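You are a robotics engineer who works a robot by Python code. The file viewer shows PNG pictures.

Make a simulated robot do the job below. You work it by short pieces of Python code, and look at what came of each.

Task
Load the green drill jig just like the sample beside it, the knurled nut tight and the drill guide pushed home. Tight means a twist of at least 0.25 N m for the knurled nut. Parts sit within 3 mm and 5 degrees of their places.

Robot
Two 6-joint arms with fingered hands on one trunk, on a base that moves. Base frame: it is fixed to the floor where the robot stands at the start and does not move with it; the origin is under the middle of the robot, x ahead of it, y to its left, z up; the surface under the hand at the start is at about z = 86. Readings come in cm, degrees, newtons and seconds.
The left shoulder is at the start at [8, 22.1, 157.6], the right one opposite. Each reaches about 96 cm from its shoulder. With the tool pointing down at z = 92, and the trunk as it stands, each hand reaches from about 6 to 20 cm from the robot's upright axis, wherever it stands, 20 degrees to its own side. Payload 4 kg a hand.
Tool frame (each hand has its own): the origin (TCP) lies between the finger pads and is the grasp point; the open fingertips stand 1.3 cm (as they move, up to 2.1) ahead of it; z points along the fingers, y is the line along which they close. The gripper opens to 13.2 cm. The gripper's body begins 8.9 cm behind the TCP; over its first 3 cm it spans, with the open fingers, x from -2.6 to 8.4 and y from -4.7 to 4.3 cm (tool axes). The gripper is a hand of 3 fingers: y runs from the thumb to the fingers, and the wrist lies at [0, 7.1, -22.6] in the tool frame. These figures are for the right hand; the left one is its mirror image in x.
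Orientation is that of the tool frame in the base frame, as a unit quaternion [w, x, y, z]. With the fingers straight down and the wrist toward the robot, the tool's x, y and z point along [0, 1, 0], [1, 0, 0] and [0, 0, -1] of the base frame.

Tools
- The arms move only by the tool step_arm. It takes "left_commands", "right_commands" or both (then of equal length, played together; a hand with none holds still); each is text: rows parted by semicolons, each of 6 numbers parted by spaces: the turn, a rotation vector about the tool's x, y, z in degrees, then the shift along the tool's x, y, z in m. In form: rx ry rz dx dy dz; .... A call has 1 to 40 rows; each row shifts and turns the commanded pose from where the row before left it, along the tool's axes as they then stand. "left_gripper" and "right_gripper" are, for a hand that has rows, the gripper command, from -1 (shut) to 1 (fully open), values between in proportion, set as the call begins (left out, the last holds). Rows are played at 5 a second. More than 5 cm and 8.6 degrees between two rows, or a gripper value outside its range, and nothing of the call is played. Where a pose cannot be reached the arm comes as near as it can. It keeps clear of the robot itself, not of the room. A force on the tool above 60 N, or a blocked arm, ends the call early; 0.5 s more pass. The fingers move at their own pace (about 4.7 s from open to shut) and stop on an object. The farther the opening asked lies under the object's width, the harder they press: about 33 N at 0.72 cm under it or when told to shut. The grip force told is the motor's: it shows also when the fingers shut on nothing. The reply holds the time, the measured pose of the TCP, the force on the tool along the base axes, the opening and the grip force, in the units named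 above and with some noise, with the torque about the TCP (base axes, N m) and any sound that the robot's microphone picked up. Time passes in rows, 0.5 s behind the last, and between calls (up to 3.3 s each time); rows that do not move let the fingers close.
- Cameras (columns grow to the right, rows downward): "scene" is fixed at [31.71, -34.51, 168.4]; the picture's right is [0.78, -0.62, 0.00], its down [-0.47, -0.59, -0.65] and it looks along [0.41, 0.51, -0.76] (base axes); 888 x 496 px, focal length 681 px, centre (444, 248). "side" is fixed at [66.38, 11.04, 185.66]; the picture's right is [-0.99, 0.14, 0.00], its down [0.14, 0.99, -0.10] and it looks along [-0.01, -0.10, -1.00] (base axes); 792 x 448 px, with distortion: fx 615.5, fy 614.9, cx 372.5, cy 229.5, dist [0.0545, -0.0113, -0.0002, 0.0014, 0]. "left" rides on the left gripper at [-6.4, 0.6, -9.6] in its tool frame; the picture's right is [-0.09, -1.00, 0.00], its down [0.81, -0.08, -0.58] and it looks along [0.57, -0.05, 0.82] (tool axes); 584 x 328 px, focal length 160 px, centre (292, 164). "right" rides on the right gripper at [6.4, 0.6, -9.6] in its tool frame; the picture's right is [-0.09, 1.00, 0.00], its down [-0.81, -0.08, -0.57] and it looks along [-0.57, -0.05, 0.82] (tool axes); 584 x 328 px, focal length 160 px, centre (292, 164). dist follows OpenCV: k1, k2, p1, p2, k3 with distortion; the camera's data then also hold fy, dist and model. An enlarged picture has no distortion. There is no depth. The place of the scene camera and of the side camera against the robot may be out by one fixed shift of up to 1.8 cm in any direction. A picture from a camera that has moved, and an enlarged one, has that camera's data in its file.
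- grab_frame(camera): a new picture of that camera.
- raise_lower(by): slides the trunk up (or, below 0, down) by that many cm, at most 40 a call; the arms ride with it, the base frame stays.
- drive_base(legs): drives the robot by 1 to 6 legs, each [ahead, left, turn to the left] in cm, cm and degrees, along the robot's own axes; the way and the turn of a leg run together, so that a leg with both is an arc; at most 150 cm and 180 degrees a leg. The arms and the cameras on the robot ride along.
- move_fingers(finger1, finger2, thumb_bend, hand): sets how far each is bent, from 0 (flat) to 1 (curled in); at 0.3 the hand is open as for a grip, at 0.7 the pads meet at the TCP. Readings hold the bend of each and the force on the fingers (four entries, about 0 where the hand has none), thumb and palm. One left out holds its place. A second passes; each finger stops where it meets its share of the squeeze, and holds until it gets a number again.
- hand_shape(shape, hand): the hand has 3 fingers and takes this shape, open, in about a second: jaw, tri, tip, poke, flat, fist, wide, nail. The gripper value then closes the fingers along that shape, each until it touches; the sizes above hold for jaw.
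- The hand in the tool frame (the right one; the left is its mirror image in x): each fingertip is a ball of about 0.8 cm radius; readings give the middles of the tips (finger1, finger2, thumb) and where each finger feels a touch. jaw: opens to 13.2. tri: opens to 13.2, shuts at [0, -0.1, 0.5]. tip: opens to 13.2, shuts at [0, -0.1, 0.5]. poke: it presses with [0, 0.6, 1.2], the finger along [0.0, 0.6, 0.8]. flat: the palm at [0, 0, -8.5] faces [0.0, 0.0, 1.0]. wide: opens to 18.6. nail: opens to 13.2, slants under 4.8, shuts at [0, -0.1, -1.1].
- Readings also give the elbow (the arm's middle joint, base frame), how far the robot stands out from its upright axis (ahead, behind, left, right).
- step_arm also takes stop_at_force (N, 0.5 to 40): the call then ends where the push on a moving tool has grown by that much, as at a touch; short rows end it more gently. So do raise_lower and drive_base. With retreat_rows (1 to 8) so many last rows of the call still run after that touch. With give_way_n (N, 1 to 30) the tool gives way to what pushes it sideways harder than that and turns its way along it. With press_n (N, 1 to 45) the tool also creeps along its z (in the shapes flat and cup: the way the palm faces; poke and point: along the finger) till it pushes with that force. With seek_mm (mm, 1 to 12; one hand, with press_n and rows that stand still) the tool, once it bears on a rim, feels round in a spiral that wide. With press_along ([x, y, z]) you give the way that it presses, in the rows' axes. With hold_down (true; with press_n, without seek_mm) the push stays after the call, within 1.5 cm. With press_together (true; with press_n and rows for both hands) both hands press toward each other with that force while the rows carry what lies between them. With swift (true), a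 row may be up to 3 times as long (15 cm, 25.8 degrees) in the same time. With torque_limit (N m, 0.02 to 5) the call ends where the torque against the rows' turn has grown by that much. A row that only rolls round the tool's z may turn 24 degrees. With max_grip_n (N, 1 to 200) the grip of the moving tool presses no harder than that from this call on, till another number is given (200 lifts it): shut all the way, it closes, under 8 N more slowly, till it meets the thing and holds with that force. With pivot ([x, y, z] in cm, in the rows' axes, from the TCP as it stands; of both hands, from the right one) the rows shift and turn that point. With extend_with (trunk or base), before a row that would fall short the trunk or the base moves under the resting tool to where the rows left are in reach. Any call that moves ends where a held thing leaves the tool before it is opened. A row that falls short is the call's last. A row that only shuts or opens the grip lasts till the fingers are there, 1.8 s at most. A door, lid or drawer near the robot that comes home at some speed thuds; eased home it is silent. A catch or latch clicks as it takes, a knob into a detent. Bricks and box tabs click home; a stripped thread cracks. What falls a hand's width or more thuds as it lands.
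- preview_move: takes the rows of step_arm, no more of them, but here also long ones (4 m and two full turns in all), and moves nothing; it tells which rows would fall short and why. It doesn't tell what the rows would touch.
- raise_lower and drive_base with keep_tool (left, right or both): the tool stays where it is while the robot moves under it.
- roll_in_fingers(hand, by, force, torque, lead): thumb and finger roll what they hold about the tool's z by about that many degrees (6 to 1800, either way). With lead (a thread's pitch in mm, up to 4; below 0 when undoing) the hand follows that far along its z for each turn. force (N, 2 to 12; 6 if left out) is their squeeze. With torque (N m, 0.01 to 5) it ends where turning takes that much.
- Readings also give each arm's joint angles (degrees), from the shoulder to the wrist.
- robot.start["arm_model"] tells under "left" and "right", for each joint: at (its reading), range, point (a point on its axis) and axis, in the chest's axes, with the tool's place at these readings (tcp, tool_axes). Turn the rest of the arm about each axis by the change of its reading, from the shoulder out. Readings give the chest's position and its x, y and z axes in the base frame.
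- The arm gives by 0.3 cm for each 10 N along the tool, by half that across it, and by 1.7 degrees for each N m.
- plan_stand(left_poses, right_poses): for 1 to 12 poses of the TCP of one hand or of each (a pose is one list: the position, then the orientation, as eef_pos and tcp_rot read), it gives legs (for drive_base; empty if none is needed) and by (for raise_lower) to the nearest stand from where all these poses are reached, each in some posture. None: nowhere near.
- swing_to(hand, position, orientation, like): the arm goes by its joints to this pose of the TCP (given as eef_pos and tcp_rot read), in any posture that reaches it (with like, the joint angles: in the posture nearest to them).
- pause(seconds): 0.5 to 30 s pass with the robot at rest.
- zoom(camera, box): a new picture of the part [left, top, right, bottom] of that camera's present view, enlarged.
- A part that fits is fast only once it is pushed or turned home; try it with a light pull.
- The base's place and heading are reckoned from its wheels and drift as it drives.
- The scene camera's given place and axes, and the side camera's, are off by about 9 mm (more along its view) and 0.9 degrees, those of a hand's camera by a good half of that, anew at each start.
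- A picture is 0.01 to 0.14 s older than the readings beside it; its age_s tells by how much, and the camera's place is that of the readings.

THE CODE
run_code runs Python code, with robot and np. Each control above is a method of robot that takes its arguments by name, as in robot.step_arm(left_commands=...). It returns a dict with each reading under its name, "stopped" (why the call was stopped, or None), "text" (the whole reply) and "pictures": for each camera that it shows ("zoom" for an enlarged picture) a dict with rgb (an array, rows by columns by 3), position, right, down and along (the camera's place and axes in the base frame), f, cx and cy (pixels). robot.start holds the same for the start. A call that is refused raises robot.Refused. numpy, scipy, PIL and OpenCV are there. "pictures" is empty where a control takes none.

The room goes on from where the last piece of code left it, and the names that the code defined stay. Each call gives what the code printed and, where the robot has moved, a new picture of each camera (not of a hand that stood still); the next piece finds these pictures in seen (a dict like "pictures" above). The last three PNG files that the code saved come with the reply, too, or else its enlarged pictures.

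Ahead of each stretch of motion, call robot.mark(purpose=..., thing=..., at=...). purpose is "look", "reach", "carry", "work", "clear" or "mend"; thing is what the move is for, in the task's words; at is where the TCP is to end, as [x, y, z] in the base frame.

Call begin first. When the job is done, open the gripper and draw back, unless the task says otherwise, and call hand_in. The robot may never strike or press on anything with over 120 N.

Request:
begin()

```text
The code runs in /workdir/runs/start0.
time: 0.0
left_eef_pos: [62.44, 27.06, 98.61]
left_tcp_rot: [0.0, 0.707, 0.708, -0.001]
left_wrist_force: [0.4, 0.6, 0.2]
left_moment: [-0.01, 0.03, 0.03]
left_opening: 13.19
left_finger_force: 0.0
left_shape: jaw
left_bend: [0.3, 0.3, 0.3]
left_finger forces: [0.0, 0.0, 0.0, 0.0, 0.0, 0.0]
left_fingertips: [[-1.17, 7.45, 0.62], [1.19, 7.41, 0.47], [-0.02, -7.51, 0.37]]
left_joint angles: [4.7, 45.0, 0.0, 30.4, -3.4, -115.1, -5.1]
left_elbow: [37.33, 24.35, 133.83]
right_eef_pos: [62.08, -28.21, 98.63]
right_tcp_rot: [0.0, 0.707, 0.707, 0.0]
right_wrist_force: [0.4, 0.6, -0.5]
right_moment: [-0.01, 0.01, 0.02]
right_opening: 13.18
right_finger_force: 0.0
right_shape: jaw
right_bend: [0.3, 0.3, 0.3]
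right_finger forces: [0.1, 0.0, 0.1, 0.0, 0.1, 0.0]
right_fingertips: [[1.15, 7.43, 0.45], [-1.21, 7.46, 0.54], [0.12, -7.54, 0.37]]
right_joint angles: [5.8, 43.8, 0.0, 32.7, -4.1, -116.1, -6.3]
right_elbow: [36.62, -24.88, 133.07]
trunk travel left (down, up): [-82.8, 1.2]
robot x, y, heading: [-0.35, 0.08, 0.4]
stands out: [75.3, 29.0, 31.4, 32.5]
chest position: [0.65, 0.03, 157.6]
chest axes: [[1.0, 0.0, -0.0038], [0.0, 1.0, 0.0], [0.0038, 0.0, 1.0]]
at 0 s; pictures: scene, right, left, side
```

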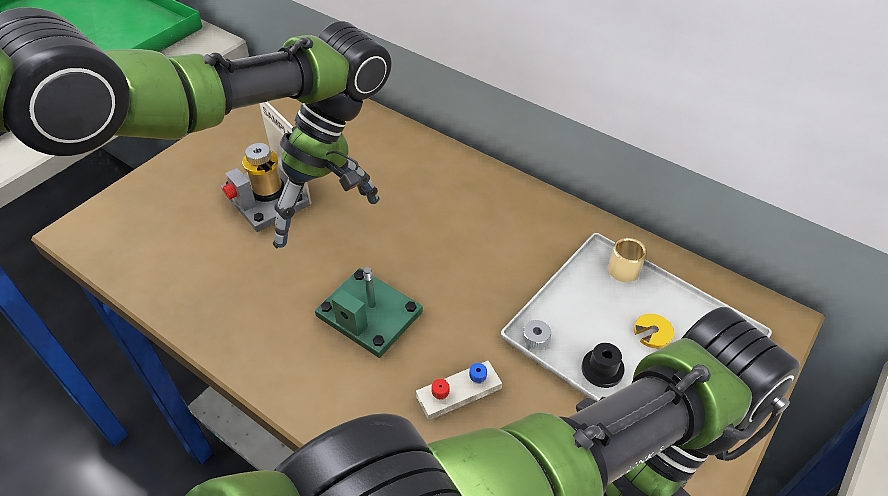

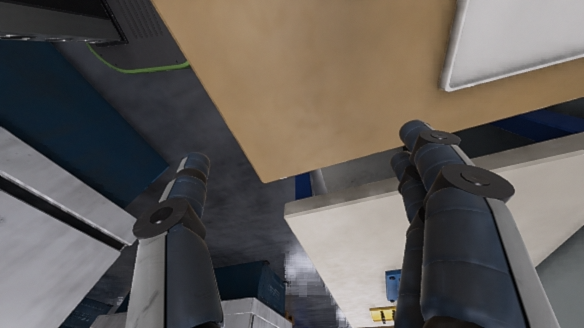

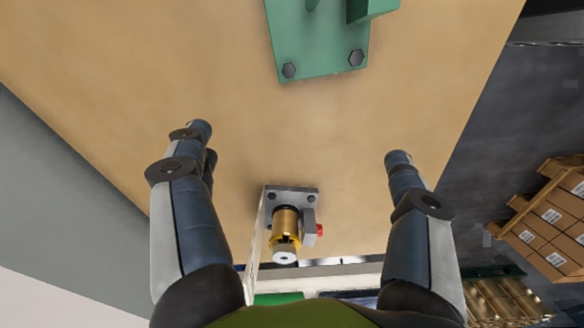

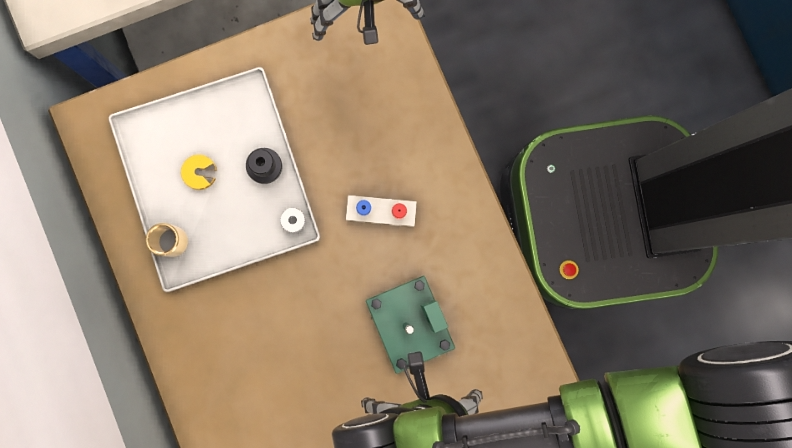

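```python
from PIL import Image
import cv2, json
print(robot.start.keys())
print(robot.start['arm_model'])
for k,p in robot.start['pictures'].items():
    print(k,{a:b for a,b in p.items() if a!='rgb'})
z1=robot.zoom(camera='scene',box=[200,90,340,240])
z2=robot.zoom(camera='left',box=[235,170,345,290])
z3=robot.zoom(camera='scene',box=[300,250,440,370])
for z in (z1,z2,z3):
    print({a:(b if a!='rgb' else b.shape) for a,b in z['pictures']['zoom'].items()})
```

```text
dict_keys(['stopped', 'text', 'time', 'left_eef_pos', 'left_tcp_rot', 'left_wrist_force', 'left_moment', 'left_opening', 'left_finger_force', 'left_shape', 'left_bend', 'left_finger forces', 'left_fingertips', 'left_joint angles', 'left_elbow', 'right_eef_pos', 'right_tcp_rot', 'right_wrist_force', 'right_moment', 'right_opening', 'right_finger_force', 'right_shape', 'right_bend', 'right_finger forces', 'right_fingertips', 'right_joint angles', 'right_elbow', 'trunk travel left (down, up)', 'robot x, y, heading', 'stands out', 'chest position', 'chest axes', 'pictures', 'arm_model'])
{'left': {'at': [4.74, 44.98, 0.0, 30.37, -3.35, -115.07, -5.06], 'range': [[-107.0, 107.0], [-66.0, 124.0], [0.0, 0.0], [2.0, 147.0], [-164.0, 164.0], [-115.0, 115.0], [-172.0, 172.0]], 'point': [[7.36, 22.09, 10.4], [7.4, 22.09, 0.04], [15.36, 22.74, -7.89], [36.58, 24.5, -23.69], [46.2, 25.3, -30.1], [68.65, 27.15, -35.89], [64.18, 27.15, -41.28]], 'axis': [[-0.0038, 0.0, 1.0], [0.0826, -0.9966, 0.0003], [0.0, 0.0, 0.0], [0.0826, -0.9966, 0.0003], [-0.9651, -0.08, 0.2494], [0.068, -0.9961, -0.0563], [0.6381, 0.0, 0.77]], 'slides': [False, False, False, False, False, False, False], 'tcp': [61.72, 27.15, -58.5], 'tool_axes': [[-0.0001, 1.0, 0.0], [1.0, 0.0001, 0.0062], [0.0062, 0.0, -1.0]]}, 'right': {'at': [5.8, 43.76, 0.0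, 32.65, -4.13, -116.08, -6.27], 'range': [[-107.0, 107.0], [-66.0, 124.0], [0.0, 0.0], [2.0, 147.0], [-164.0, 164.0], [-115.0, 115.0], [-172.0, 172.0]], 'point': [[7.36, -22.08, 10.4], [7.4, -22.08, 0.04], [15.18, -22.86, -8.05], [36.03, -24.98, -24.31], [45.75, -25.96, -30.53], [68.26, -28.25, -35.9], [63.79, -28.24, -41.29]], 'axis': [[0.0038, 0.0, -1.0], [-0.101, -0.9949, -0.0004], [0.0, 0.0, 0.0], [-0.101, -0.9949, -0.0004], [0.9679, -0.0982, -0.2312], [-0.0842, -0.994, 0.0697], [-0.6381, 0.0001, -0.77]], 'slides': [False, False, False, False, False, False, False], 'tcp': [61.33, -28.24, -58.51], 'tool_axes': [[0.0001, 1.0, 0.0001], [1.0, -0.0001, 0.0062], [0.0062, 0.0001, -1.0]]}}
scene {'position': array([ 31.71, -34.51, 168.4 ]), 'right': array([ 0.7825, -0.6227,  0.    ]), 'down': array([-0.4721, -0.5932, -0.6521]), 'along': array([ 0.406 ,  0.5102, -0.7582]), 'f': 681.4, 'cx': 444.0, 'cy': 248.0, 'age_s': 0.06}
right {'position': array([ 62.7 , -22.08, 108.24]), 'right': array([ 9.958e-01, -9.150e-02, -1.000e-04]), 'down': array([-0.0748, -0.8147,  0.5749]), 'along': array([-0.0526, -0.5725, -0.8182]), 'f': 159.6, 'cx': 292.0, 'cy': 164.0, 'age_s': 0.039}
left {'position': array([ 63.13,  20.7 , 108.16]), 'right': array([-0.9957, -0.0932,  0.    ]), 'down': array([-0.0762,  0.8144,  0.5753]), 'along': array([-0.0536,  0.5727, -0.8179]), 'f': 159.6, 'cx': 292.0, 'cy': 164.0, 'age_s': 0.02}
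side {'position': array([ 66.38,  11.04, 185.66]), 'right': array([-0.9904,  0.1383,  0.    ]), 'down': array([ 0.1377,  0.9856, -0.0982]), 'along': array([-0.0136, -0.0973, -0.9952]), 'f': 615.5, 'cx': 372.5, 'cy': 229.5, 'fy': 614.9, 'dist': array([ 0.0545, -0.0113, -0.0002,  0.0014,  0.    ]), 'model': 'radial', 'age_s': 0.062}
{'position': array([ 31.71, -34.51, 168.4 ]), 'right': array([ 0.7825, -0.6227,  0.    ]), 'down': array([-0.4721, -0.5932, -0.6521]), 'along': array([ 0.406 ,  0.5102, -0.7582]), 'f': 2253.1, 'cx': 1019.4, 'cy': 522.5, 'age_s': 0.06, 'rgb': (496, 888, 3)}
{'position': array([ 63.13,  20.7 , 108.16]), 'right': array([-0.9957, -0.0932,  0.    ]), 'down': array([-0.0762,  0.8144,  0.5753]), 'along': array([-0.0536,  0.5727, -0.8179]), 'f': 436.3, 'cx': 297.5, 'cy': -16.4, 'age_s': 0.02, 'rgb': (328, 584, 3)}
{'position': array([ 31.71, -34.51, 168.4 ]), 'right': array([ 0.7825, -0.6227,  0.    ]), 'down': array([-0.4721, -0.5932, -0.6521]), 'along': array([ 0.406 ,  0.5102, -0.7582]), 'f': 2816.3, 'cx': 749.9, 'cy': -8.3, 'age_s': 0.06, 'rgb': (496, 888, 3)}
at 0 s; pictures: 002_zoom.png, 003_zoom.png, 004_zoom.png
```

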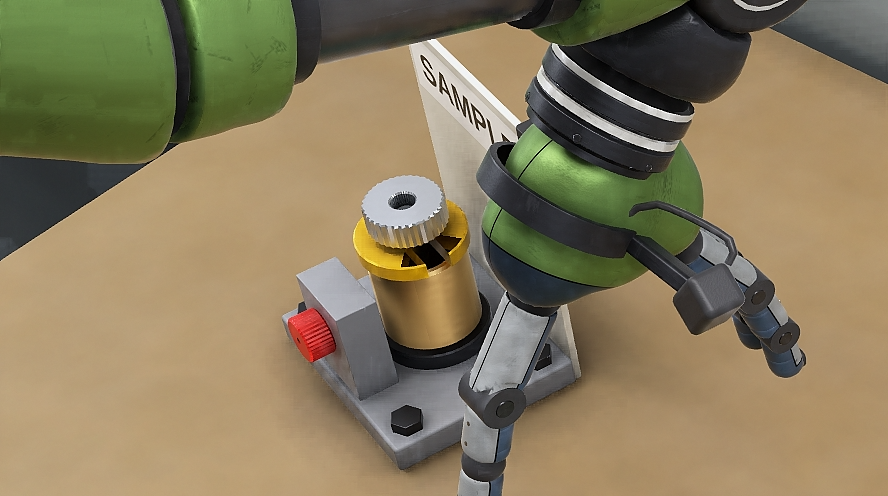

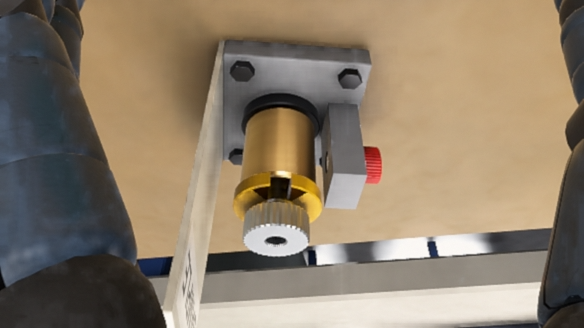

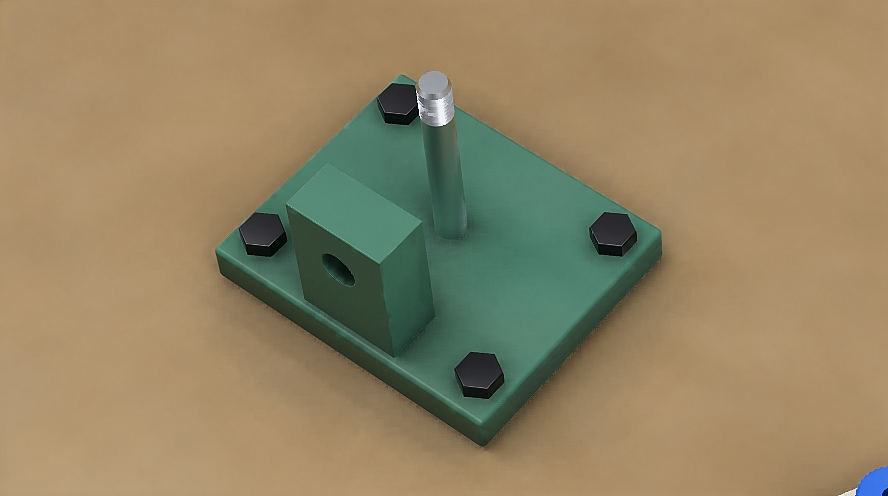

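```python
Z={}
def zm(name,cam,box):
    z=robot.zoom(camera=cam,box=box)['pictures']['zoom']; Z[name]=z
    Image.fromarray(z['rgb']).save(name+'.png'); return z
Z['s_sample']=z1['pictures']['zoom'];Z['l_sample']=z2['pictures']['zoom'];Z['s_jig']=z3['pictures']['zoom']
zm('s_guides','scene',[410,345,520,425])
zm('s_tray1','scene',[510,300,690,400])
zm('s_tray2','scene',[570,220,700,300])
```

```text
at 0 s; pictures: s_guides.png, s_tray1.png, s_tray2.png
```

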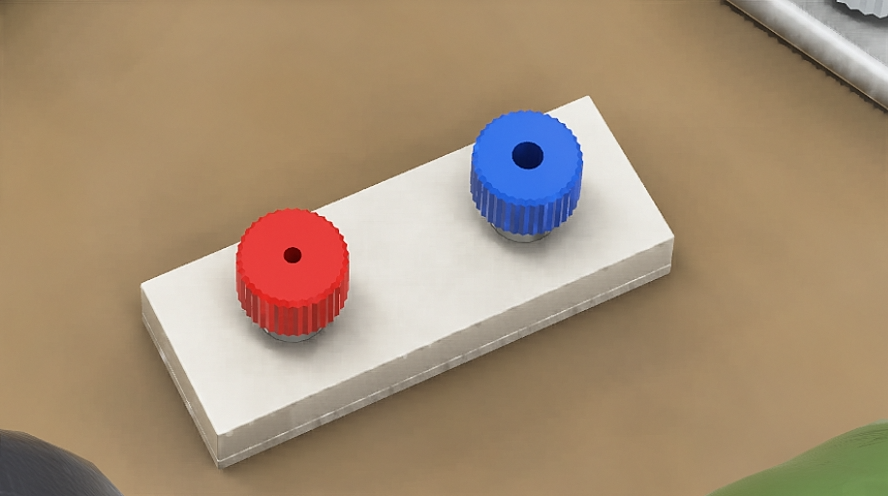

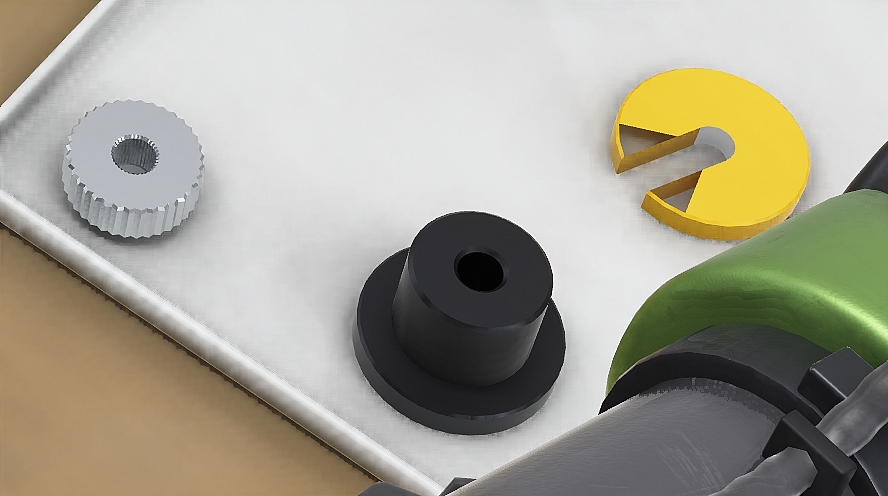

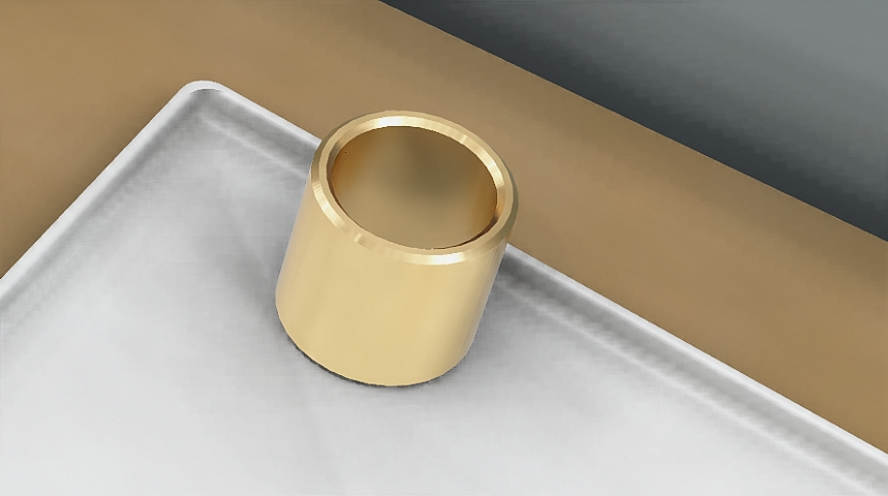

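```python
zm('t_guides','side',[320,175,452,250])
zm('t_tray1','side',[130,135,320,270])
zm('t_jig','side',[340,268,480,378])
```

```text
at 0 s; pictures: t_guides.png, t_tray1.png, t_jig.png
```

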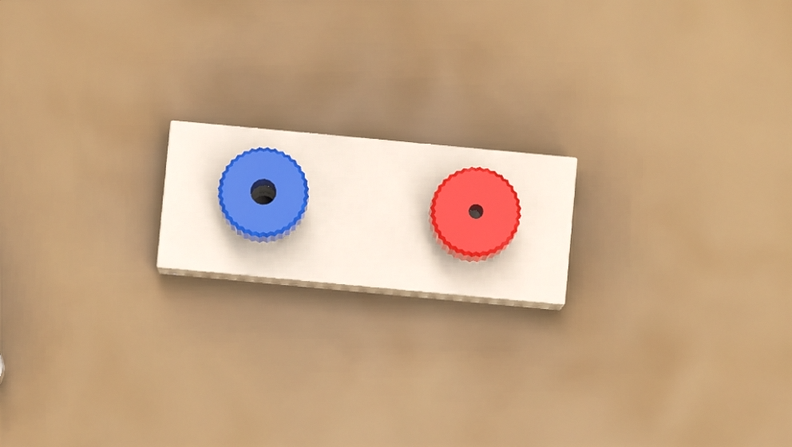

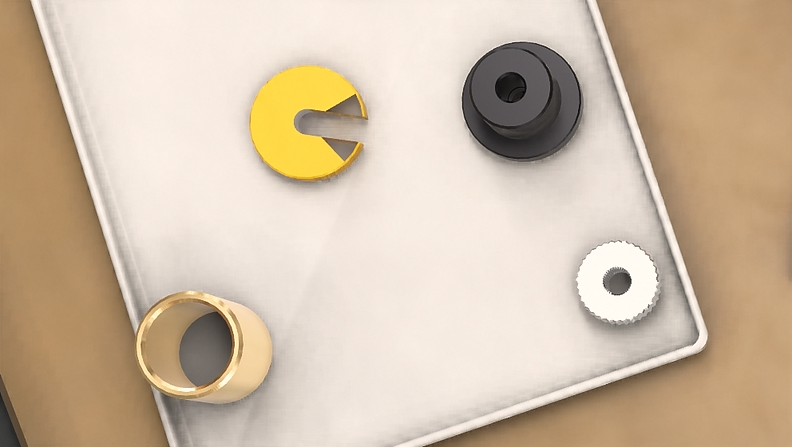

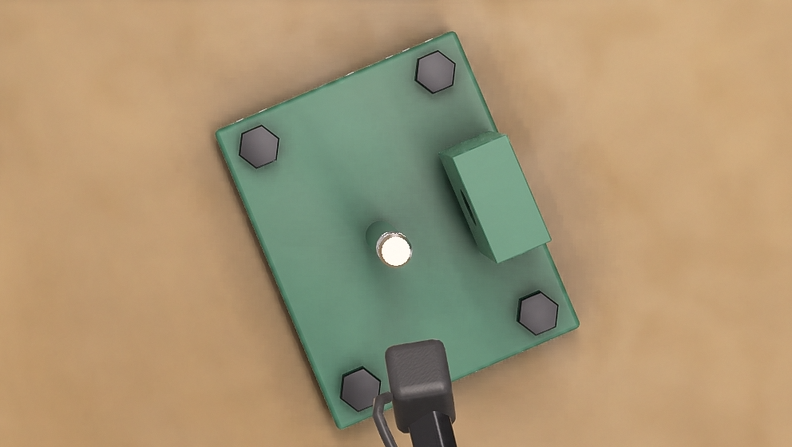

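```python
zm('s_sample2','scene',[215,135,305,215])
zm('l_jig','left',[250,0,410,90])
zm('l_sample2','left',[255,195,335,270])
```

```text
at 0 s; pictures: s_sample2.png, l_jig.png, l_sample2.png
```

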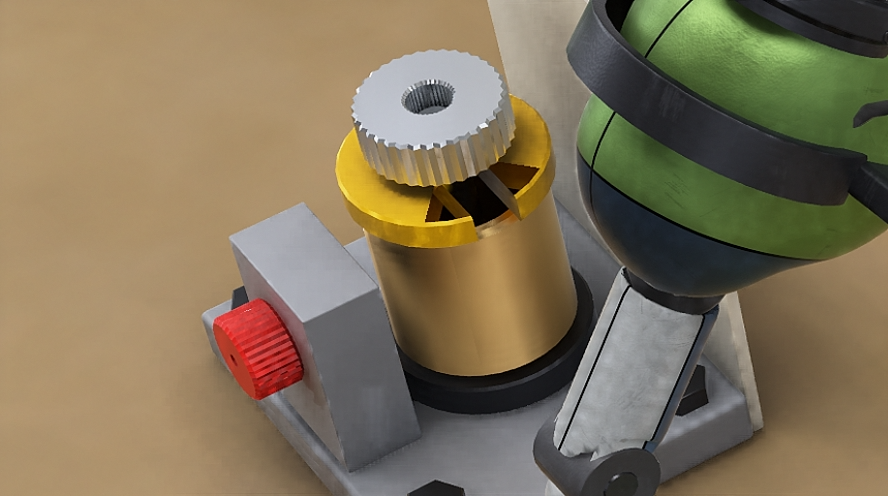

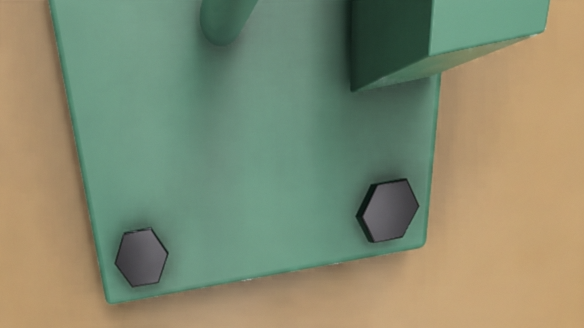

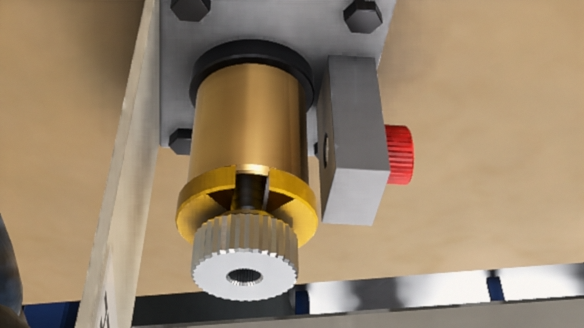

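```python
from scipy.spatial.transform import Rotation as Rot
from scipy.optimize import least_squares
np.set_printoptions(precision=3,suppress=True,linewidth=160)
def ray(p,u,v):
    d=np.array(p['along'])+np.array(p['right'])*(u-p['cx'])/p['f']+np.array(p['down'])*(v-p['cy'])/p.get('fy',p['f'])
    return np.array(p['position'],float),d/np.linalg.norm(d)
def proj(p,X):
    d=np.array(X,float)-p['position']; z=d@p['along']
    return np.stack([p['cx']+p['f']*(d@p['right'])/z,p['cy']+p.get('fy',p['f'])*(d@p['down'])/z],-1)
def tri(*obs):
    A=np.zeros((3,3));b=np.zeros(3);R=[]
    for p,u,v in obs:
        o,d=ray(Z[p] if isinstance(p,str) else p,u,v);M=np.eye(3)-np.outer(d,d);A+=M;b+=M@o;R.append((o,M))
    X=np.linalg.solve(A,b)
    return X,np.array([np.linalg.norm(M@(X-o)) for o,M in R])
def onz(p,u,v,z):
    o,d=ray(Z[p] if isinstance(p,str) else p,u,v); return o+d*(z-o[2])/d[2]
C={'A':[('s_jig',397,100),('t_jig',361,388),('l_jig',141,258)],
'B':[('s_jig',262,230),('t_jig',538,312),('l_jig',391,210)],
'C':[('s_jig',479,371),('t_jig',435,71)],
'D':[('s_jig',612,229),('t_jig',259,146)],
'stud':[('s_jig',434,82),('t_jig',395,249)],
'red':[('s_guides',292.5,255),('t_guides',476,211.5)],
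'blue':[('s_guides',527.5,155),('t_guides',263.5,191.5)],
'nut':[('s_tray1',135,154),('t_tray1',617,281)],
'loc':[('s_tray1',481,269),('t_tray1',510.5,87)],
'brass':[('s_tray2',414,185),('t_tray1',189,344)],
'blk1':[('s_jig',287,204),('t_jig',551,240)],
'blk2':[('s_jig',381,264),('t_jig',505,136)],
'blk3':[('s_jig',422,220),('t_jig',452,157)],
'blk4':[('s_jig',329,163),('t_jig',498,263)],
'r1':[('s_guides',141,284),('t_guides',565,304)],
'r2':[('s_guides',218,435),('t_guides',577,158)],
'r3':[('s_guides',674,235),('t_guides',171,121)],
'r4':[('s_guides',589,96),('t_guides',157,267)],
}
for k,o in C.items(): print(k,*tri(*o[:2]), *(tri(*o) if len(o)>2 else ()))
print('sample nut',*tri(('s_sample2',429,96),('l_sample2',244,276)))
```

```text
A [62.617 23.574 87.061] [1.023 1.023] [62.811 23.079 87.525] [1.416 0.684 0.809]
B [55.468 21.584 87.197] [0.944 0.944] [55.634 21.162 87.428] [1.277 0.663 0.728]
C [58.073 11.854 87.382] [0.969 0.969]
D [65.245 13.829 87.309] [1.026 1.026]
stud [61.039 17.885 94.862] [0.908 0.908]
red [59.671 -0.196 89.422] [0.963 0.963]
blue [65.139 -1.456 89.426] [1.009 1.009]
nut [76.606 -1.131 87.69 ] [1.127 1.127]
loc [ 80.179 -10.678  90.014] [1.168 1.168]
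brass [96.327 -0.447 90.554] [1.285 1.285]
blk1 [55.194 18.501 92.251] [0.859 0.859]
blk2 [56.308 14.507 92.251] [0.866 0.866]
blk3 [58.347 15.018 92.419] [0.906 0.906]
blk4 [57.246 19.07  92.253] [0.872 0.872]
r1 [57.495  2.327 87.047] [0.96 0.96]
r2 [56.604 -1.549 87.151] [0.964 0.964]
r3 [67.324 -3.989 87.141] [1.05 1.05]
r4 [68.24  -0.125 86.951] [1.044 1.044]
sample nut [61.353 52.14  93.564] [0.462 0.462]
at 0 s; pictures: none, as the robot has not moved
```

```python
zm('s_lh','scene',[255,160,405,260])
zm('t_lh','side',[350,365,496,448])
zm('t_rh','side',[300,0,436,77])
```

```text
at 0 s; pictures: s_lh.png, t_lh.png, t_rh.png
```

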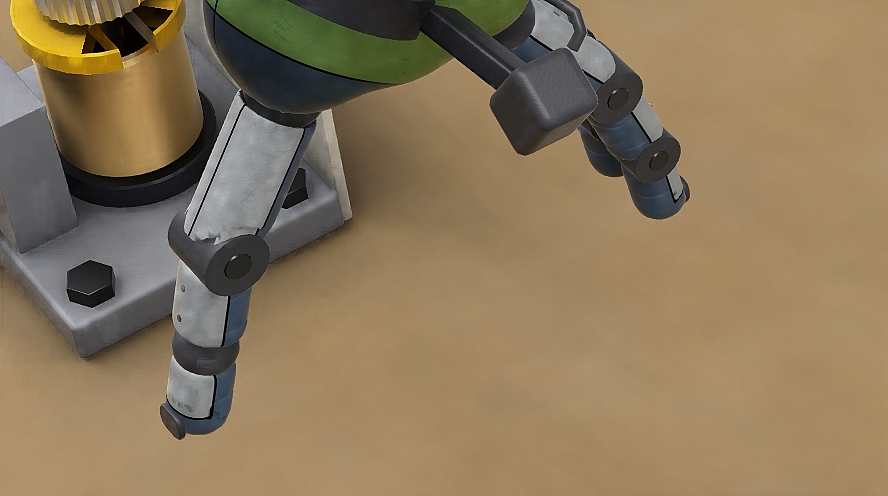

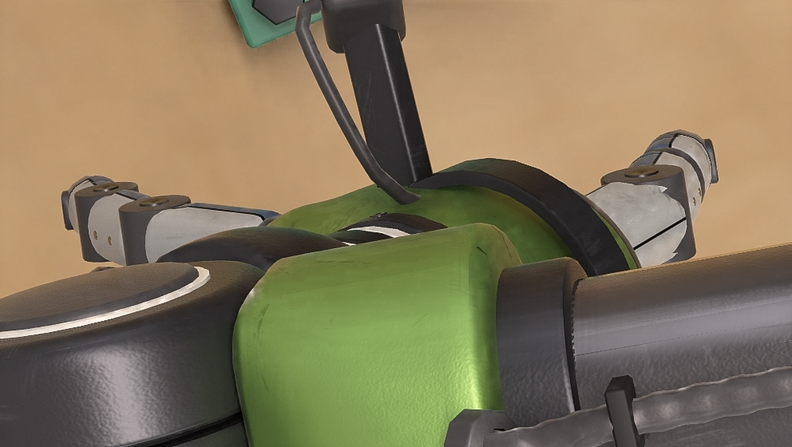

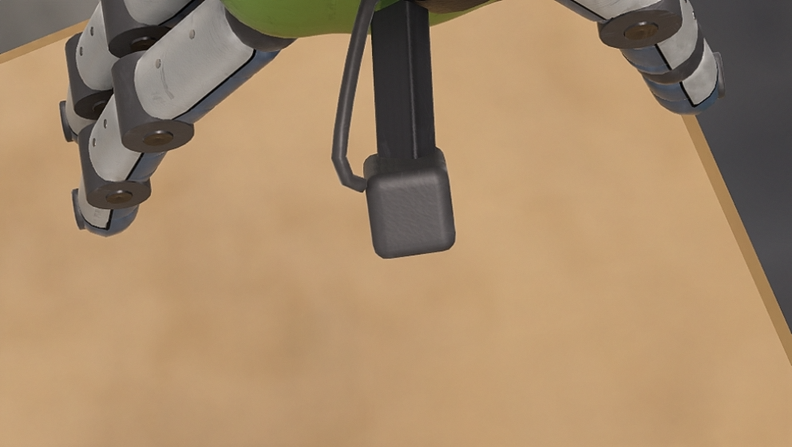

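```python
zm('r_a','right',[360,60,560,180])
zm('r_b','right',[150,120,310,210])
zm('t_c','side',[220,0,450,130])
```

```text
at 0 s; pictures: r_a.png, r_b.png, t_c.png
```

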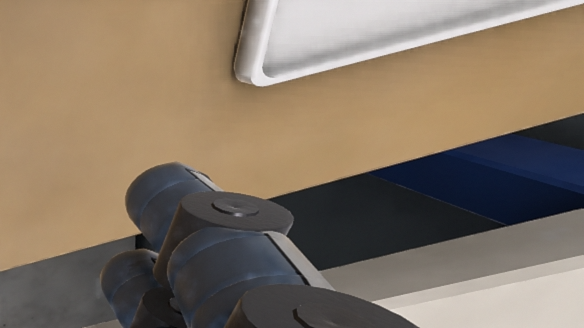

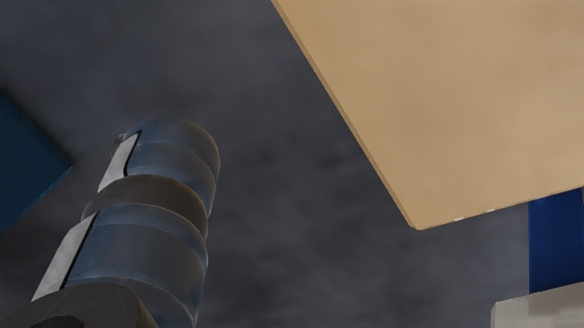

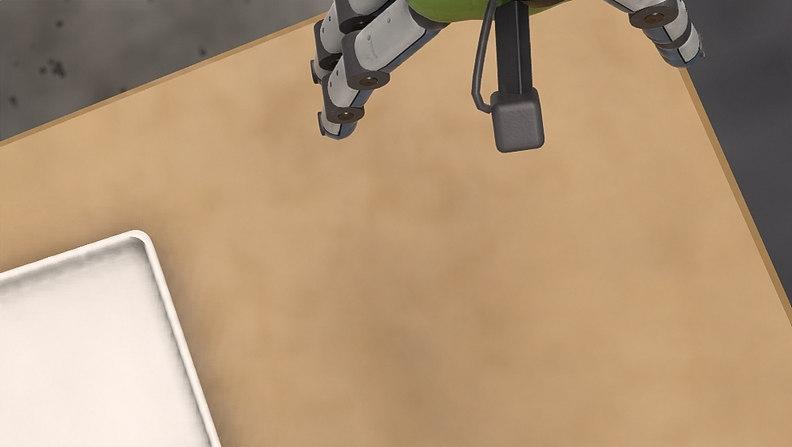

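```python
def q2R(q): return Rot.from_quat([q[1],q[2],q[3],q[0]]).as_matrix()
def R2q(R):
    q=Rot.from_matrix(R).as_quat(); return [float(q[3]),float(q[0]),float(q[1]),float(q[2])]
def pose(r,h): return np.array(r[h+'_eef_pos'],float),q2R(r[h+'_tcp_rot'])
def tips(r,h):
    p,R=pose(r,h); return np.array(r[h+'_fingertips'])@R.T+p
S=robot.start
zm('l_a','left',[160,100,260,190]); zm('l_b','left',[360,130,460,200])
def sphere_outline(p,X,rad):
    d=X-p['position'];D=np.linalg.norm(d);d=d/D
    a=np.cross(d,[1,0.3,0.2]);a/=np.linalg.norm(a);b=np.cross(d,a)
    t=np.linspace(0,2*np.pi,60); rr=rad*np.sqrt(1-(rad/D)**2)
    return proj(p,X-d*rad**2/D+rr*(np.outer(np.cos(t),a)+np.outer(np.sin(t),b)))
def draw(im,pts,col=(255,0,0),closed=True):
    cv2.polylines(im,[np.round(np.array(pts)*16).astype(np.int32)],closed,col,1,cv2.LINE_AA,4)
ims=[]
for n,h in [('r_a','right'),('r_b','right'),('l_a','left'),('l_b','left')]:
    im=Z[n]['rgb'].copy()
    for X in tips(S,h): draw(im,sphere_outline(Z[n],X,0.8)); print(n,proj(Z[n],X))
    ims.append(im)
Image.fromarray(np.vstack([np.hstack(ims[:2]),np.hstack(ims[2:])])).save('o1.png')
ims=[]
for n,h in [('s_lh','left'),('t_lh','left'),('t_rh','right')]:
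    im=Z[n]['rgb'].copy()
    for X in tips(S,h): draw(im,sphere_outline(Z[n],X,0.8)); print(n,proj(Z[n],X))
    ims.append(im)
Image.fromarray(ims[0]).save('o2.png');Image.fromarray(np.vstack(ims[1:])).save('o3.png')
```

```text
r_a [127.279 193.342]
r_a [101.607 271.119]
r_a [-441.794  275.934]
r_b [910.683  39.109]
r_b [876.45  142.824]
r_b [151.833 149.244]
l_a [207.057 119.587]
l_a [237.492 227.146]
l_a [952.98  236.942]
l_b [-754.265   13.232]
l_b [-715.136  151.517]
l_b [204.742 164.11 ]
s_lh [747.047 167.39 ]
s_lh [699.435 120.791]
s_lh [284.997 374.582]
t_lh [ 68.213 192.061]
t_lh [ 82.41  286.331]
t_lh [652.532 155.945]
t_rh [ 90.636 202.663]
t_rh [ 77.723 115.199]
t_rh [672.454  83.411]
at 0 s; pictures: o1.png, o2.png, o3.png
```

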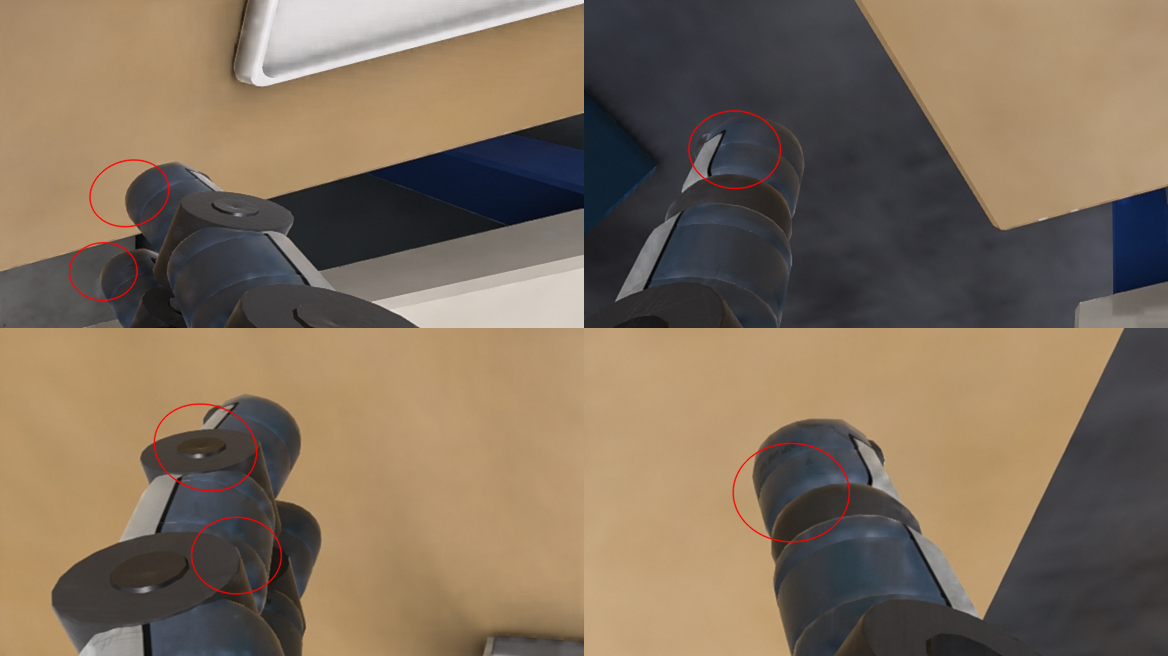

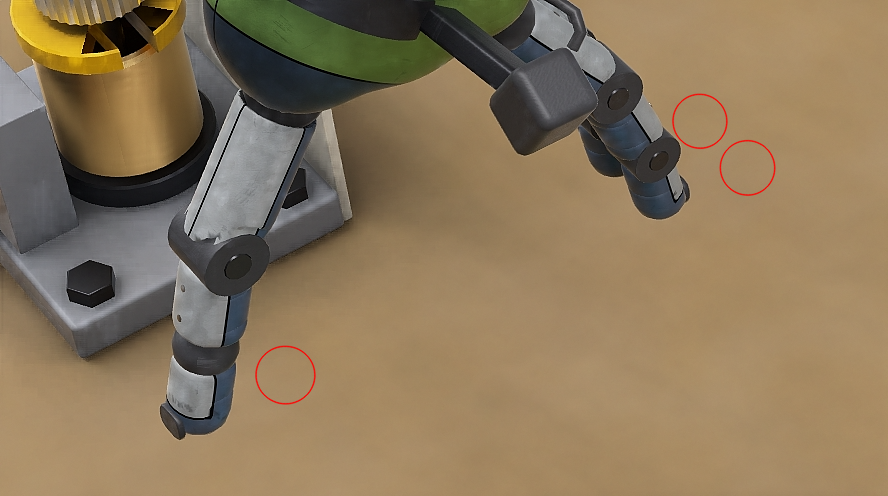

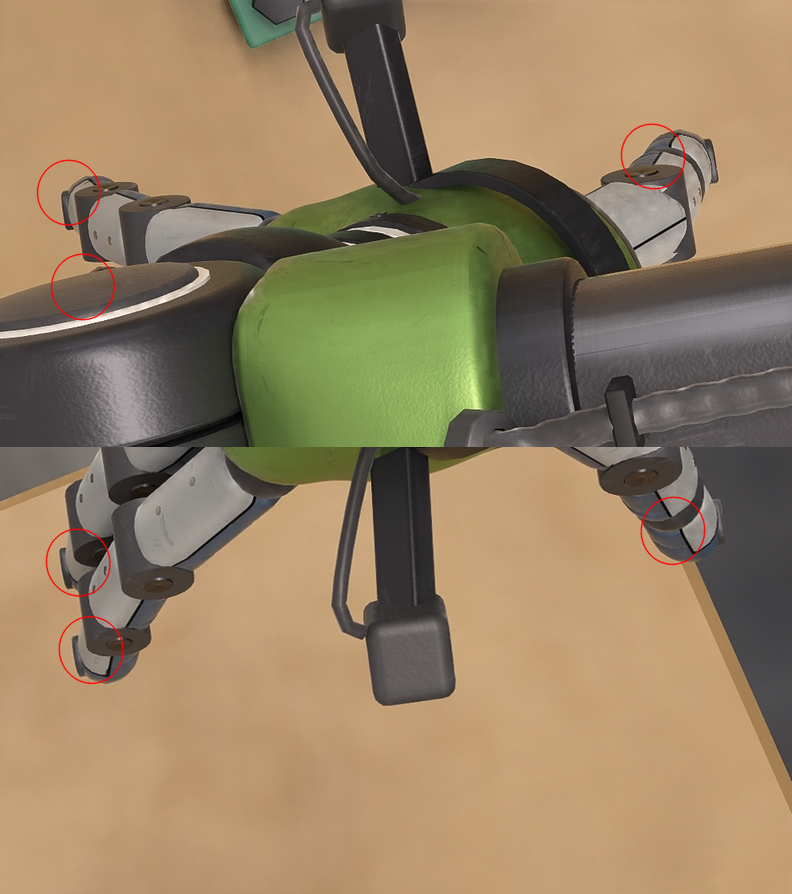

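```python
CAM={'s':'scene','t':'side','l':'left','r':'right'}
corr={k:np.zeros(6) for k in 'stlr'}
def cc(p,c):
    # apply correction c (shift in cam axes, rotvec deg in cam axes)
    M=np.array([p['right'],p['down'],p['along']],float).T
    U,_,Vt=np.linalg.svd(M);M=U@Vt
    M2=M@Rot.from_rotvec(np.radians(c[3:])).as_matrix()
    q=dict(p);q['position']=np.array(p['position'],float)+M@c[:3];q['right'],q['down'],q['along']=M2.T
    return q
def P(n): return cc(Z[n],corr[n[0]])
tl,tr=tips(S,'left'),tips(S,'right')
K=[('r_a',162,195,tr[0],4),('r_a',133,277,tr[1],4),('r_b',173,157,tr[2],5),
   ('l_a',251,111,tl[0],5),('l_a',277,211,tl[1],5),('l_b',228,142,tl[2],6),
   ('s_lh',657,191,tl[0],4),('s_lh',609,149,tl[1],5),('s_lh',199,404,tl[2],4),
   ('t_lh',98,207,tl[0],6),('t_lh',681,163,tl[2],6),('t_rh',108,205,tr[0],4),('t_rh',689,82,tr[2],4)]
C['snut']=[('s_sample2',429,96),('l_sample2',244,276)]
C['sbolt']=[('s_sample',407,416),('l_sample',350,80)]
C['tray_c']=[('r_a',258,80),('t_c',142,238)]
C['pl1']=[('s_jig',401,73),('t_jig',339,429),('l_jig',107,303)]
C['pl2']=[('s_jig',216,251),('t_jig',579,326),('l_jig',426,245)]
C['pl3']=[('s_jig',484,426),('t_jig',454,31)]
C['pl4']=[('s_jig',662,231),('t_jig',215,132)]
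LEVEL=[['A','B','C','D'],['blk1','blk2','blk3','blk4'],['r1','r2','r3','r4'],['red','blue'],['pl1','pl2','pl3','pl4'],['A','sbolt']]
EXTRA=[]
def bundle(verbose=True):
    names=list(C); x0=np.concatenate([corr[k] for k in 'stlr']+[np.zeros(3)]+[tri(*[(P(n),u,v) for n,u,v,*_ in C[k]])[0] for k in names])
    def res(x,ret=False):
        cs={k:x[6*i:6*i+6] for i,k in enumerate('stlr')};sh=x[24:27];X={k:x[27+3*i:30+3*i] for i,k in enumerate(names)}
        cache={}
        def G(n):
            if n not in cache: cache[n]=cc(Z[n],cs[n[0]])
            return cache[n]
        r=[sh/1.0];info=[]
        for k,n in (('s','s_jig'),('t','t_jig')):
            M=np.array([Z[n]['right'],Z[n]['down'],Z[n]['along']])
            r+= [(cs[k][:3]-M@sh)/np.array([.6,.6,.9]),cs[k][3:]/0.6]
        for k in 'lr': r+=[cs[k][:3]/0.4,cs[k][3:]/0.4]
        for n,u,v,Y,s in K:
            e=proj(G(n),Y)-[u,v]; r.append(e/s); info.append(('K',n,e))
        for k in names:
            for n,u,v,*s in C[k]:
                e=proj(G(n),X[k])-[u,v]; r.append(e/(s[0] if s else 1.5)); info.append((k,n,e))
        for L in LEVEL:
            zz=np.array([X[k][2] for k in L]); r.append((zz-zz.mean())/0.03)
        for f in EXTRA: r.append(np.atleast_1d(f(X,G)))
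        if ret: return cs,X,info
        return np.concatenate(r)
    s=least_squares(res,x0,loss='soft_l1',f_scale=2)
    cs,X,info=res(s.x,True); corr.update(cs)
    cov=np.linalg.inv(s.jac.T@s.jac); sd=np.sqrt(np.diag(cov))
    if verbose:
        for k in cs: print(k,cs[k])
        for i,k in enumerate(names): print(k,X[k],'sd',sd[27+3*i:30+3*i])
        print('cost',s.cost,[ (a,b,e.round(1).tolist()) for a,b,e in info if np.abs(e).max()>3])
    return X
X=bundle()
```

```text
s [ 1.229 -0.663 -0.841  0.021  0.803  0.26 ]
t [-1.245 -0.365  0.41  -0.106  0.46   0.177]
l [-0.553  0.232 -0.355 -0.243 -0.347 -0.148]
r [-0.59  -0.122  0.31   0.154 -0.128 -0.093]
A [64.001 22.583 88.162] sd [0.063 0.079 0.154]
B [56.873 20.707 88.168] sd [0.063 0.077 0.152]
C [59.41  11.065 88.167] sd [0.067 0.067 0.155]
D [66.551 12.946 88.168] sd [0.071 0.068 0.155]
stud [62.4   16.993 95.816] sd [0.063 0.084 0.17 ]
red [60.935 -0.917 89.987] sd [0.06  0.059 0.195]
blue [66.381 -2.224 89.989] sd [0.064 0.061 0.196]
nut [77.791 -2.021 88.338] sd [0.102 0.075 0.243]
loc [ 81.331 -11.574  90.497] sd [0.112 0.093 0.261]
brass [97.394 -1.536 91.288] sd [0.162 0.093 0.271]
blk1 [56.597 17.657 93.194] sd [0.062 0.079 0.151]
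blk2 [57.672 13.681 93.189] sd [0.062 0.076 0.151]
blk3 [59.719 14.219 93.201] sd [0.061 0.074 0.151]
blk4 [58.64  18.204 93.196] sd [0.062 0.079 0.151]
r1 [58.778  1.613 87.633] sd [0.063 0.055 0.201]
r2 [57.865 -2.234 87.634] sd [0.066 0.058 0.202]
r3 [68.55  -4.773 87.637] sd [0.074 0.062 0.203]
r4 [69.458 -0.948 87.625] sd [0.073 0.058 0.202]
snut [62.553 47.796 96.49 ] sd [0.091 0.265 0.19 ]
sbolt [58.183 42.89  88.161] sd [0.095 0.215 0.158]
tray_c [ 79.653 -27.204  87.759] sd [0.14  0.128 0.266]
pl1 [65.05  24.036 87.486] sd [0.067 0.086 0.16 ]
pl2 [55.299 21.483 87.485] sd [0.068 0.082 0.158]
pl3 [58.441  9.595 87.485] sd [0.07  0.068 0.161]
pl4 [68.166 12.172 87.487] sd [0.075 0.068 0.161]
cost 14.015023248671035 [('K', 'l_b', [3.0, 6.2]), ('K', 's_lh', [2.1, 3.1]), ('K', 't_lh', [-5.2, -2.7])]
at 0 s; pictures: none, as the robot has not moved
```

```python
def circ(c,r,ax=(0,0,1),n=72):
    ax=np.array(ax,float);ax/=np.linalg.norm(ax);a=np.cross(ax,[0.31,0.9,0.3]);a/=np.linalg.norm(a);b=np.cross(ax,a)
    t=np.linspace(0,2*np.pi,n);return np.array(c,float)+r*(np.outer(np.cos(t),a)+np.outer(np.sin(t),b))
def onplane(p,u,v,X0,n):
    o,d=ray(p,u,v);return o+d*((X0-o)@n)/(d@n)
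ex=(X['A']-X['B']+X['D']-X['C']);ey=(X['A']-X['D']+X['B']-X['C'])
print(np.degrees(np.arctan2(ex[1],ex[0])),np.degrees(np.arctan2(ey[1],ey[0]))-90)
ex=(X['pl1']-X['pl2']+X['pl4']-X['pl3']);ey=(X['pl1']-X['pl4']+X['pl2']-X['pl3'])
print(np.degrees(np.arctan2(ex[1],ex[0])),np.degrees(np.arctan2(ey[1],ey[0]))-90)
ja=np.radians(14.8);jx=np.array([np.cos(ja),np.sin(ja),0]);jy=np.array([-np.sin(ja),np.cos(ja),0]);J=np.array([jx,jy,[0,0,1]])
for k in ['A','B','C','D','blk1','blk2','blk3','blk4','pl1','pl2','pl3','pl4']: print(k,J@(X[k]-X['stud']))
h=onplane(P('s_jig'),338,270,X['blk1'],jx);print('hole',h,J@(h-X['stud']))
zm('s_hole','scene',[320,280,400,345])
zm('s_wash','scene',[620,305,690,355])
zm('t_wash','side',[170,145,290,200])
```

```text
14.749213280310322 14.781786921984576
14.759807655509684 14.762709512818518
A [ 2.976  4.995 -7.655]
B [-4.394  5.002 -7.648]
C [-4.405 -4.967 -7.649]
D [ 2.98  -4.973 -7.648]
blk1 [-5.441  2.124 -2.623]
blk2 [-5.417 -1.995 -2.628]
blk3 [-3.301 -1.997 -2.615]
blk4 [-3.326  2.131 -2.621]
pl1 [ 4.361  6.133 -8.33 ]
pl2 [-5.718  6.155 -8.331]
pl3 [-5.717 -6.142 -8.331]
pl4 [ 4.344 -6.134 -8.33 ]
hole [57.106 15.727 91.035] [-5.441  0.128 -4.781]
at 0 s; pictures: s_hole.png, s_wash.png, t_wash.png
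```

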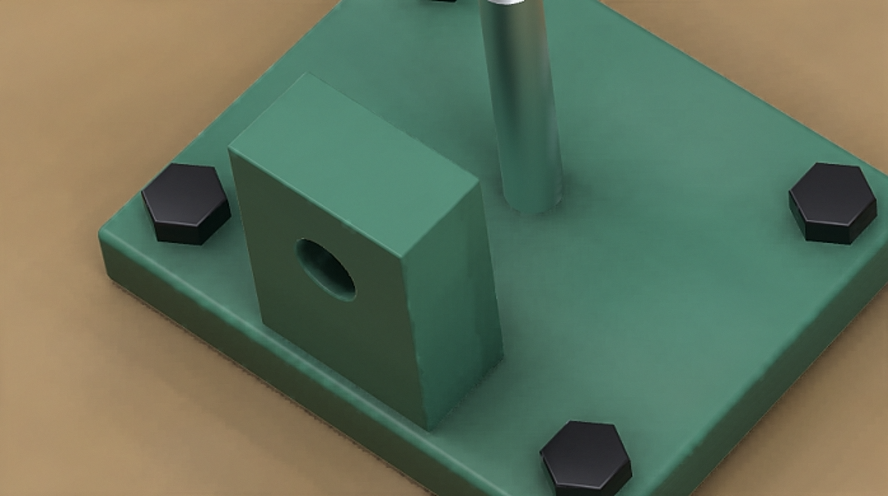

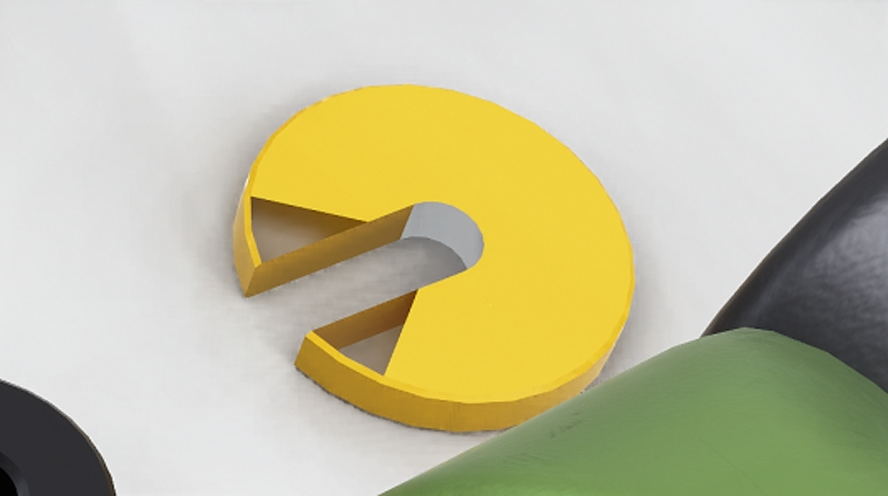

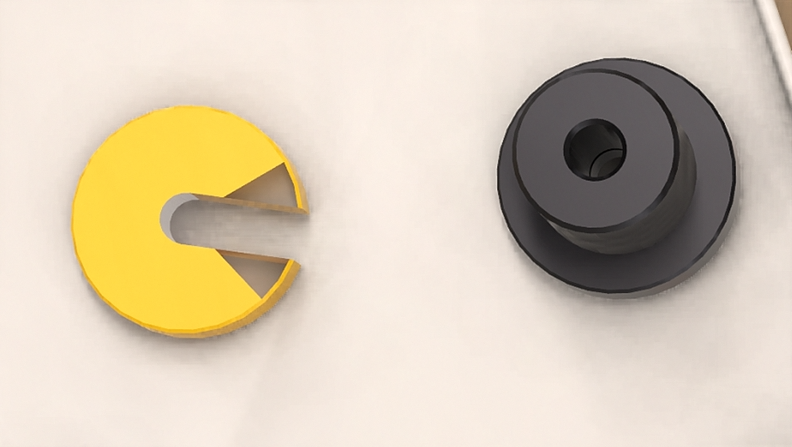

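```python
def T(*obs): return tri(*[(P(n),u,v) for n,u,v in obs])
C['w1']=[('s_wash',251,197),('t_wash',262,298)];C['w2']=[('s_wash',385,375),('t_wash',284,162)]
C['w3']=[('s_wash',368,221),('t_wash',216,249)];C['w4']=[('s_wash',417,290),('t_wash',224,197)]
for k in ['w1','w2','w3','w4']: print(k,*T(*C[k]))
def fitcirc(obs,c0,r0,z=None,ax=(0,0,1)):
    ax=np.array(ax,float)
    def res(x):
        c=x[:3];r=[]
        for n,pts in obs:
            for u,v in pts: r.append(np.linalg.norm(onplane(P(n),u,v,c,ax)-c)-x[3])
        if z is not None: r.append((c@ax-z)*10)
        return r
    s=least_squares(res,np.r_[c0,r0]);return s.x,np.abs(s.fun).max()
print('washer',fitcirc([('s_wash',[(400,85),(634,270),(470,403),(246,185),(560,141),(300,111)]),('t_wash',[(72,220),(185,105),(186,335),(100,143),(270,140)])],[91,-12,87.3],2.8))
print('wash bottom',T(('s_wash',246,297),('t_wash',300,265)),T(('s_wash',295,364),('t_wash',308,213)))
print('loc top',fitcirc([('s_tray1',[(475,211),(553,275),(487,329),(409,262)]),('t_wash',[(512,149),(596,68),(680,149),(596,233)])],X['loc'],2))
print('loc flange top',fitcirc([('s_tray1',[(357,320),(566,342),(470,419)]),('t_wash',[(497,175),(615,58),(736,175),(615,293)])],X['loc']-[0,0,3],2.9))
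print('brass top',fitcirc([('s_tray2',[(400,111),(519,197),(430,265),(311,175)]),('t_tray1',[(135,344),(189,291),(243,344),(189,398)])],X['brass'],2.4))
print('brass in',fitcirc([('s_tray2',[(405,126),(497,195),(425,249),(331,178)]),('t_tray1',[(146,344),(189,301),(232,344),(189,387)])],X['brass'],2.0))
print('nut top',fitcirc([('s_tray1',[(130,100),(204,158),(138,211),(66,150)]),('t_tray1',[(576,281),(617,240),(658,281),(617,322)])],X['nut'],1.9))
print('red top',fitcirc([('s_guides',[(292,209),(350,255),(293,304),(236,255)]),('t_guides',[(430,212),(476,167),(521,212),(476,257)])],X['red'],1.2))
def ov(n,items,name=None):
    im=Z[n]['rgb'].copy();p=P(n)
    for it in items: draw(im,proj(p,it),(255,0,255),False)
    if name: Image.fromarray(im).save(name)
    return im
def cz(c,z,r): return circ([c[0],c[1],z],r)
ov('s_tray1',[cz(X['loc'],86.65,2.93),cz(X['nut'],86.65,1.9)],'o1.png')
ov('s_tray2',[cz(X['brass'],86.65,2.45)],'o2.png')
ov('s_guides',[cz(X['red'],88.5,1.2),cz(X['red'],87.63,.7),np.array([[*X[k][:2],86.3] for k in ['r1','r2','r3']])],'o3.png');
```

```text
w1 [90.226 -9.816 87.299] [0.005 0.005]
w2 [ 89.306 -13.06   87.337] [0.016 0.016]
w3 [ 91.193 -11.172  87.332] [0.023 0.023]
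w4 [ 90.843 -12.406  87.306] [0.003 0.003]
washer (array([ 91.845, -12.017,  87.179,   2.803]), np.float64(0.04357891084099297))
wash bottom (array([ 89.406, -10.669,  86.446]), array([0., 0.])) (array([ 89.04 , -11.901,  86.497]), array([0.012, 0.012]))
loc top (array([ 81.329, -11.555,  90.465,   1.946]), np.float64(0.062047144031651236))
loc flange top (array([ 81.348, -11.581,  87.41 ,   2.899]), np.float64(0.015407965861729878))
brass top (array([97.431, -1.536, 91.193,  2.489]), np.float64(0.040114759233571995))
brass in (array([97.407, -1.542, 91.222,  1.989]), np.float64(0.014751086851188866))
nut top (array([77.793, -2.028, 88.303,  1.958]), np.float64(0.04430891721340502))
red top (array([60.949, -0.915, 89.917,  1.179]), np.float64(0.051408468476024094))
at 0 s; pictures: o1.png, o2.png, o3.png
```

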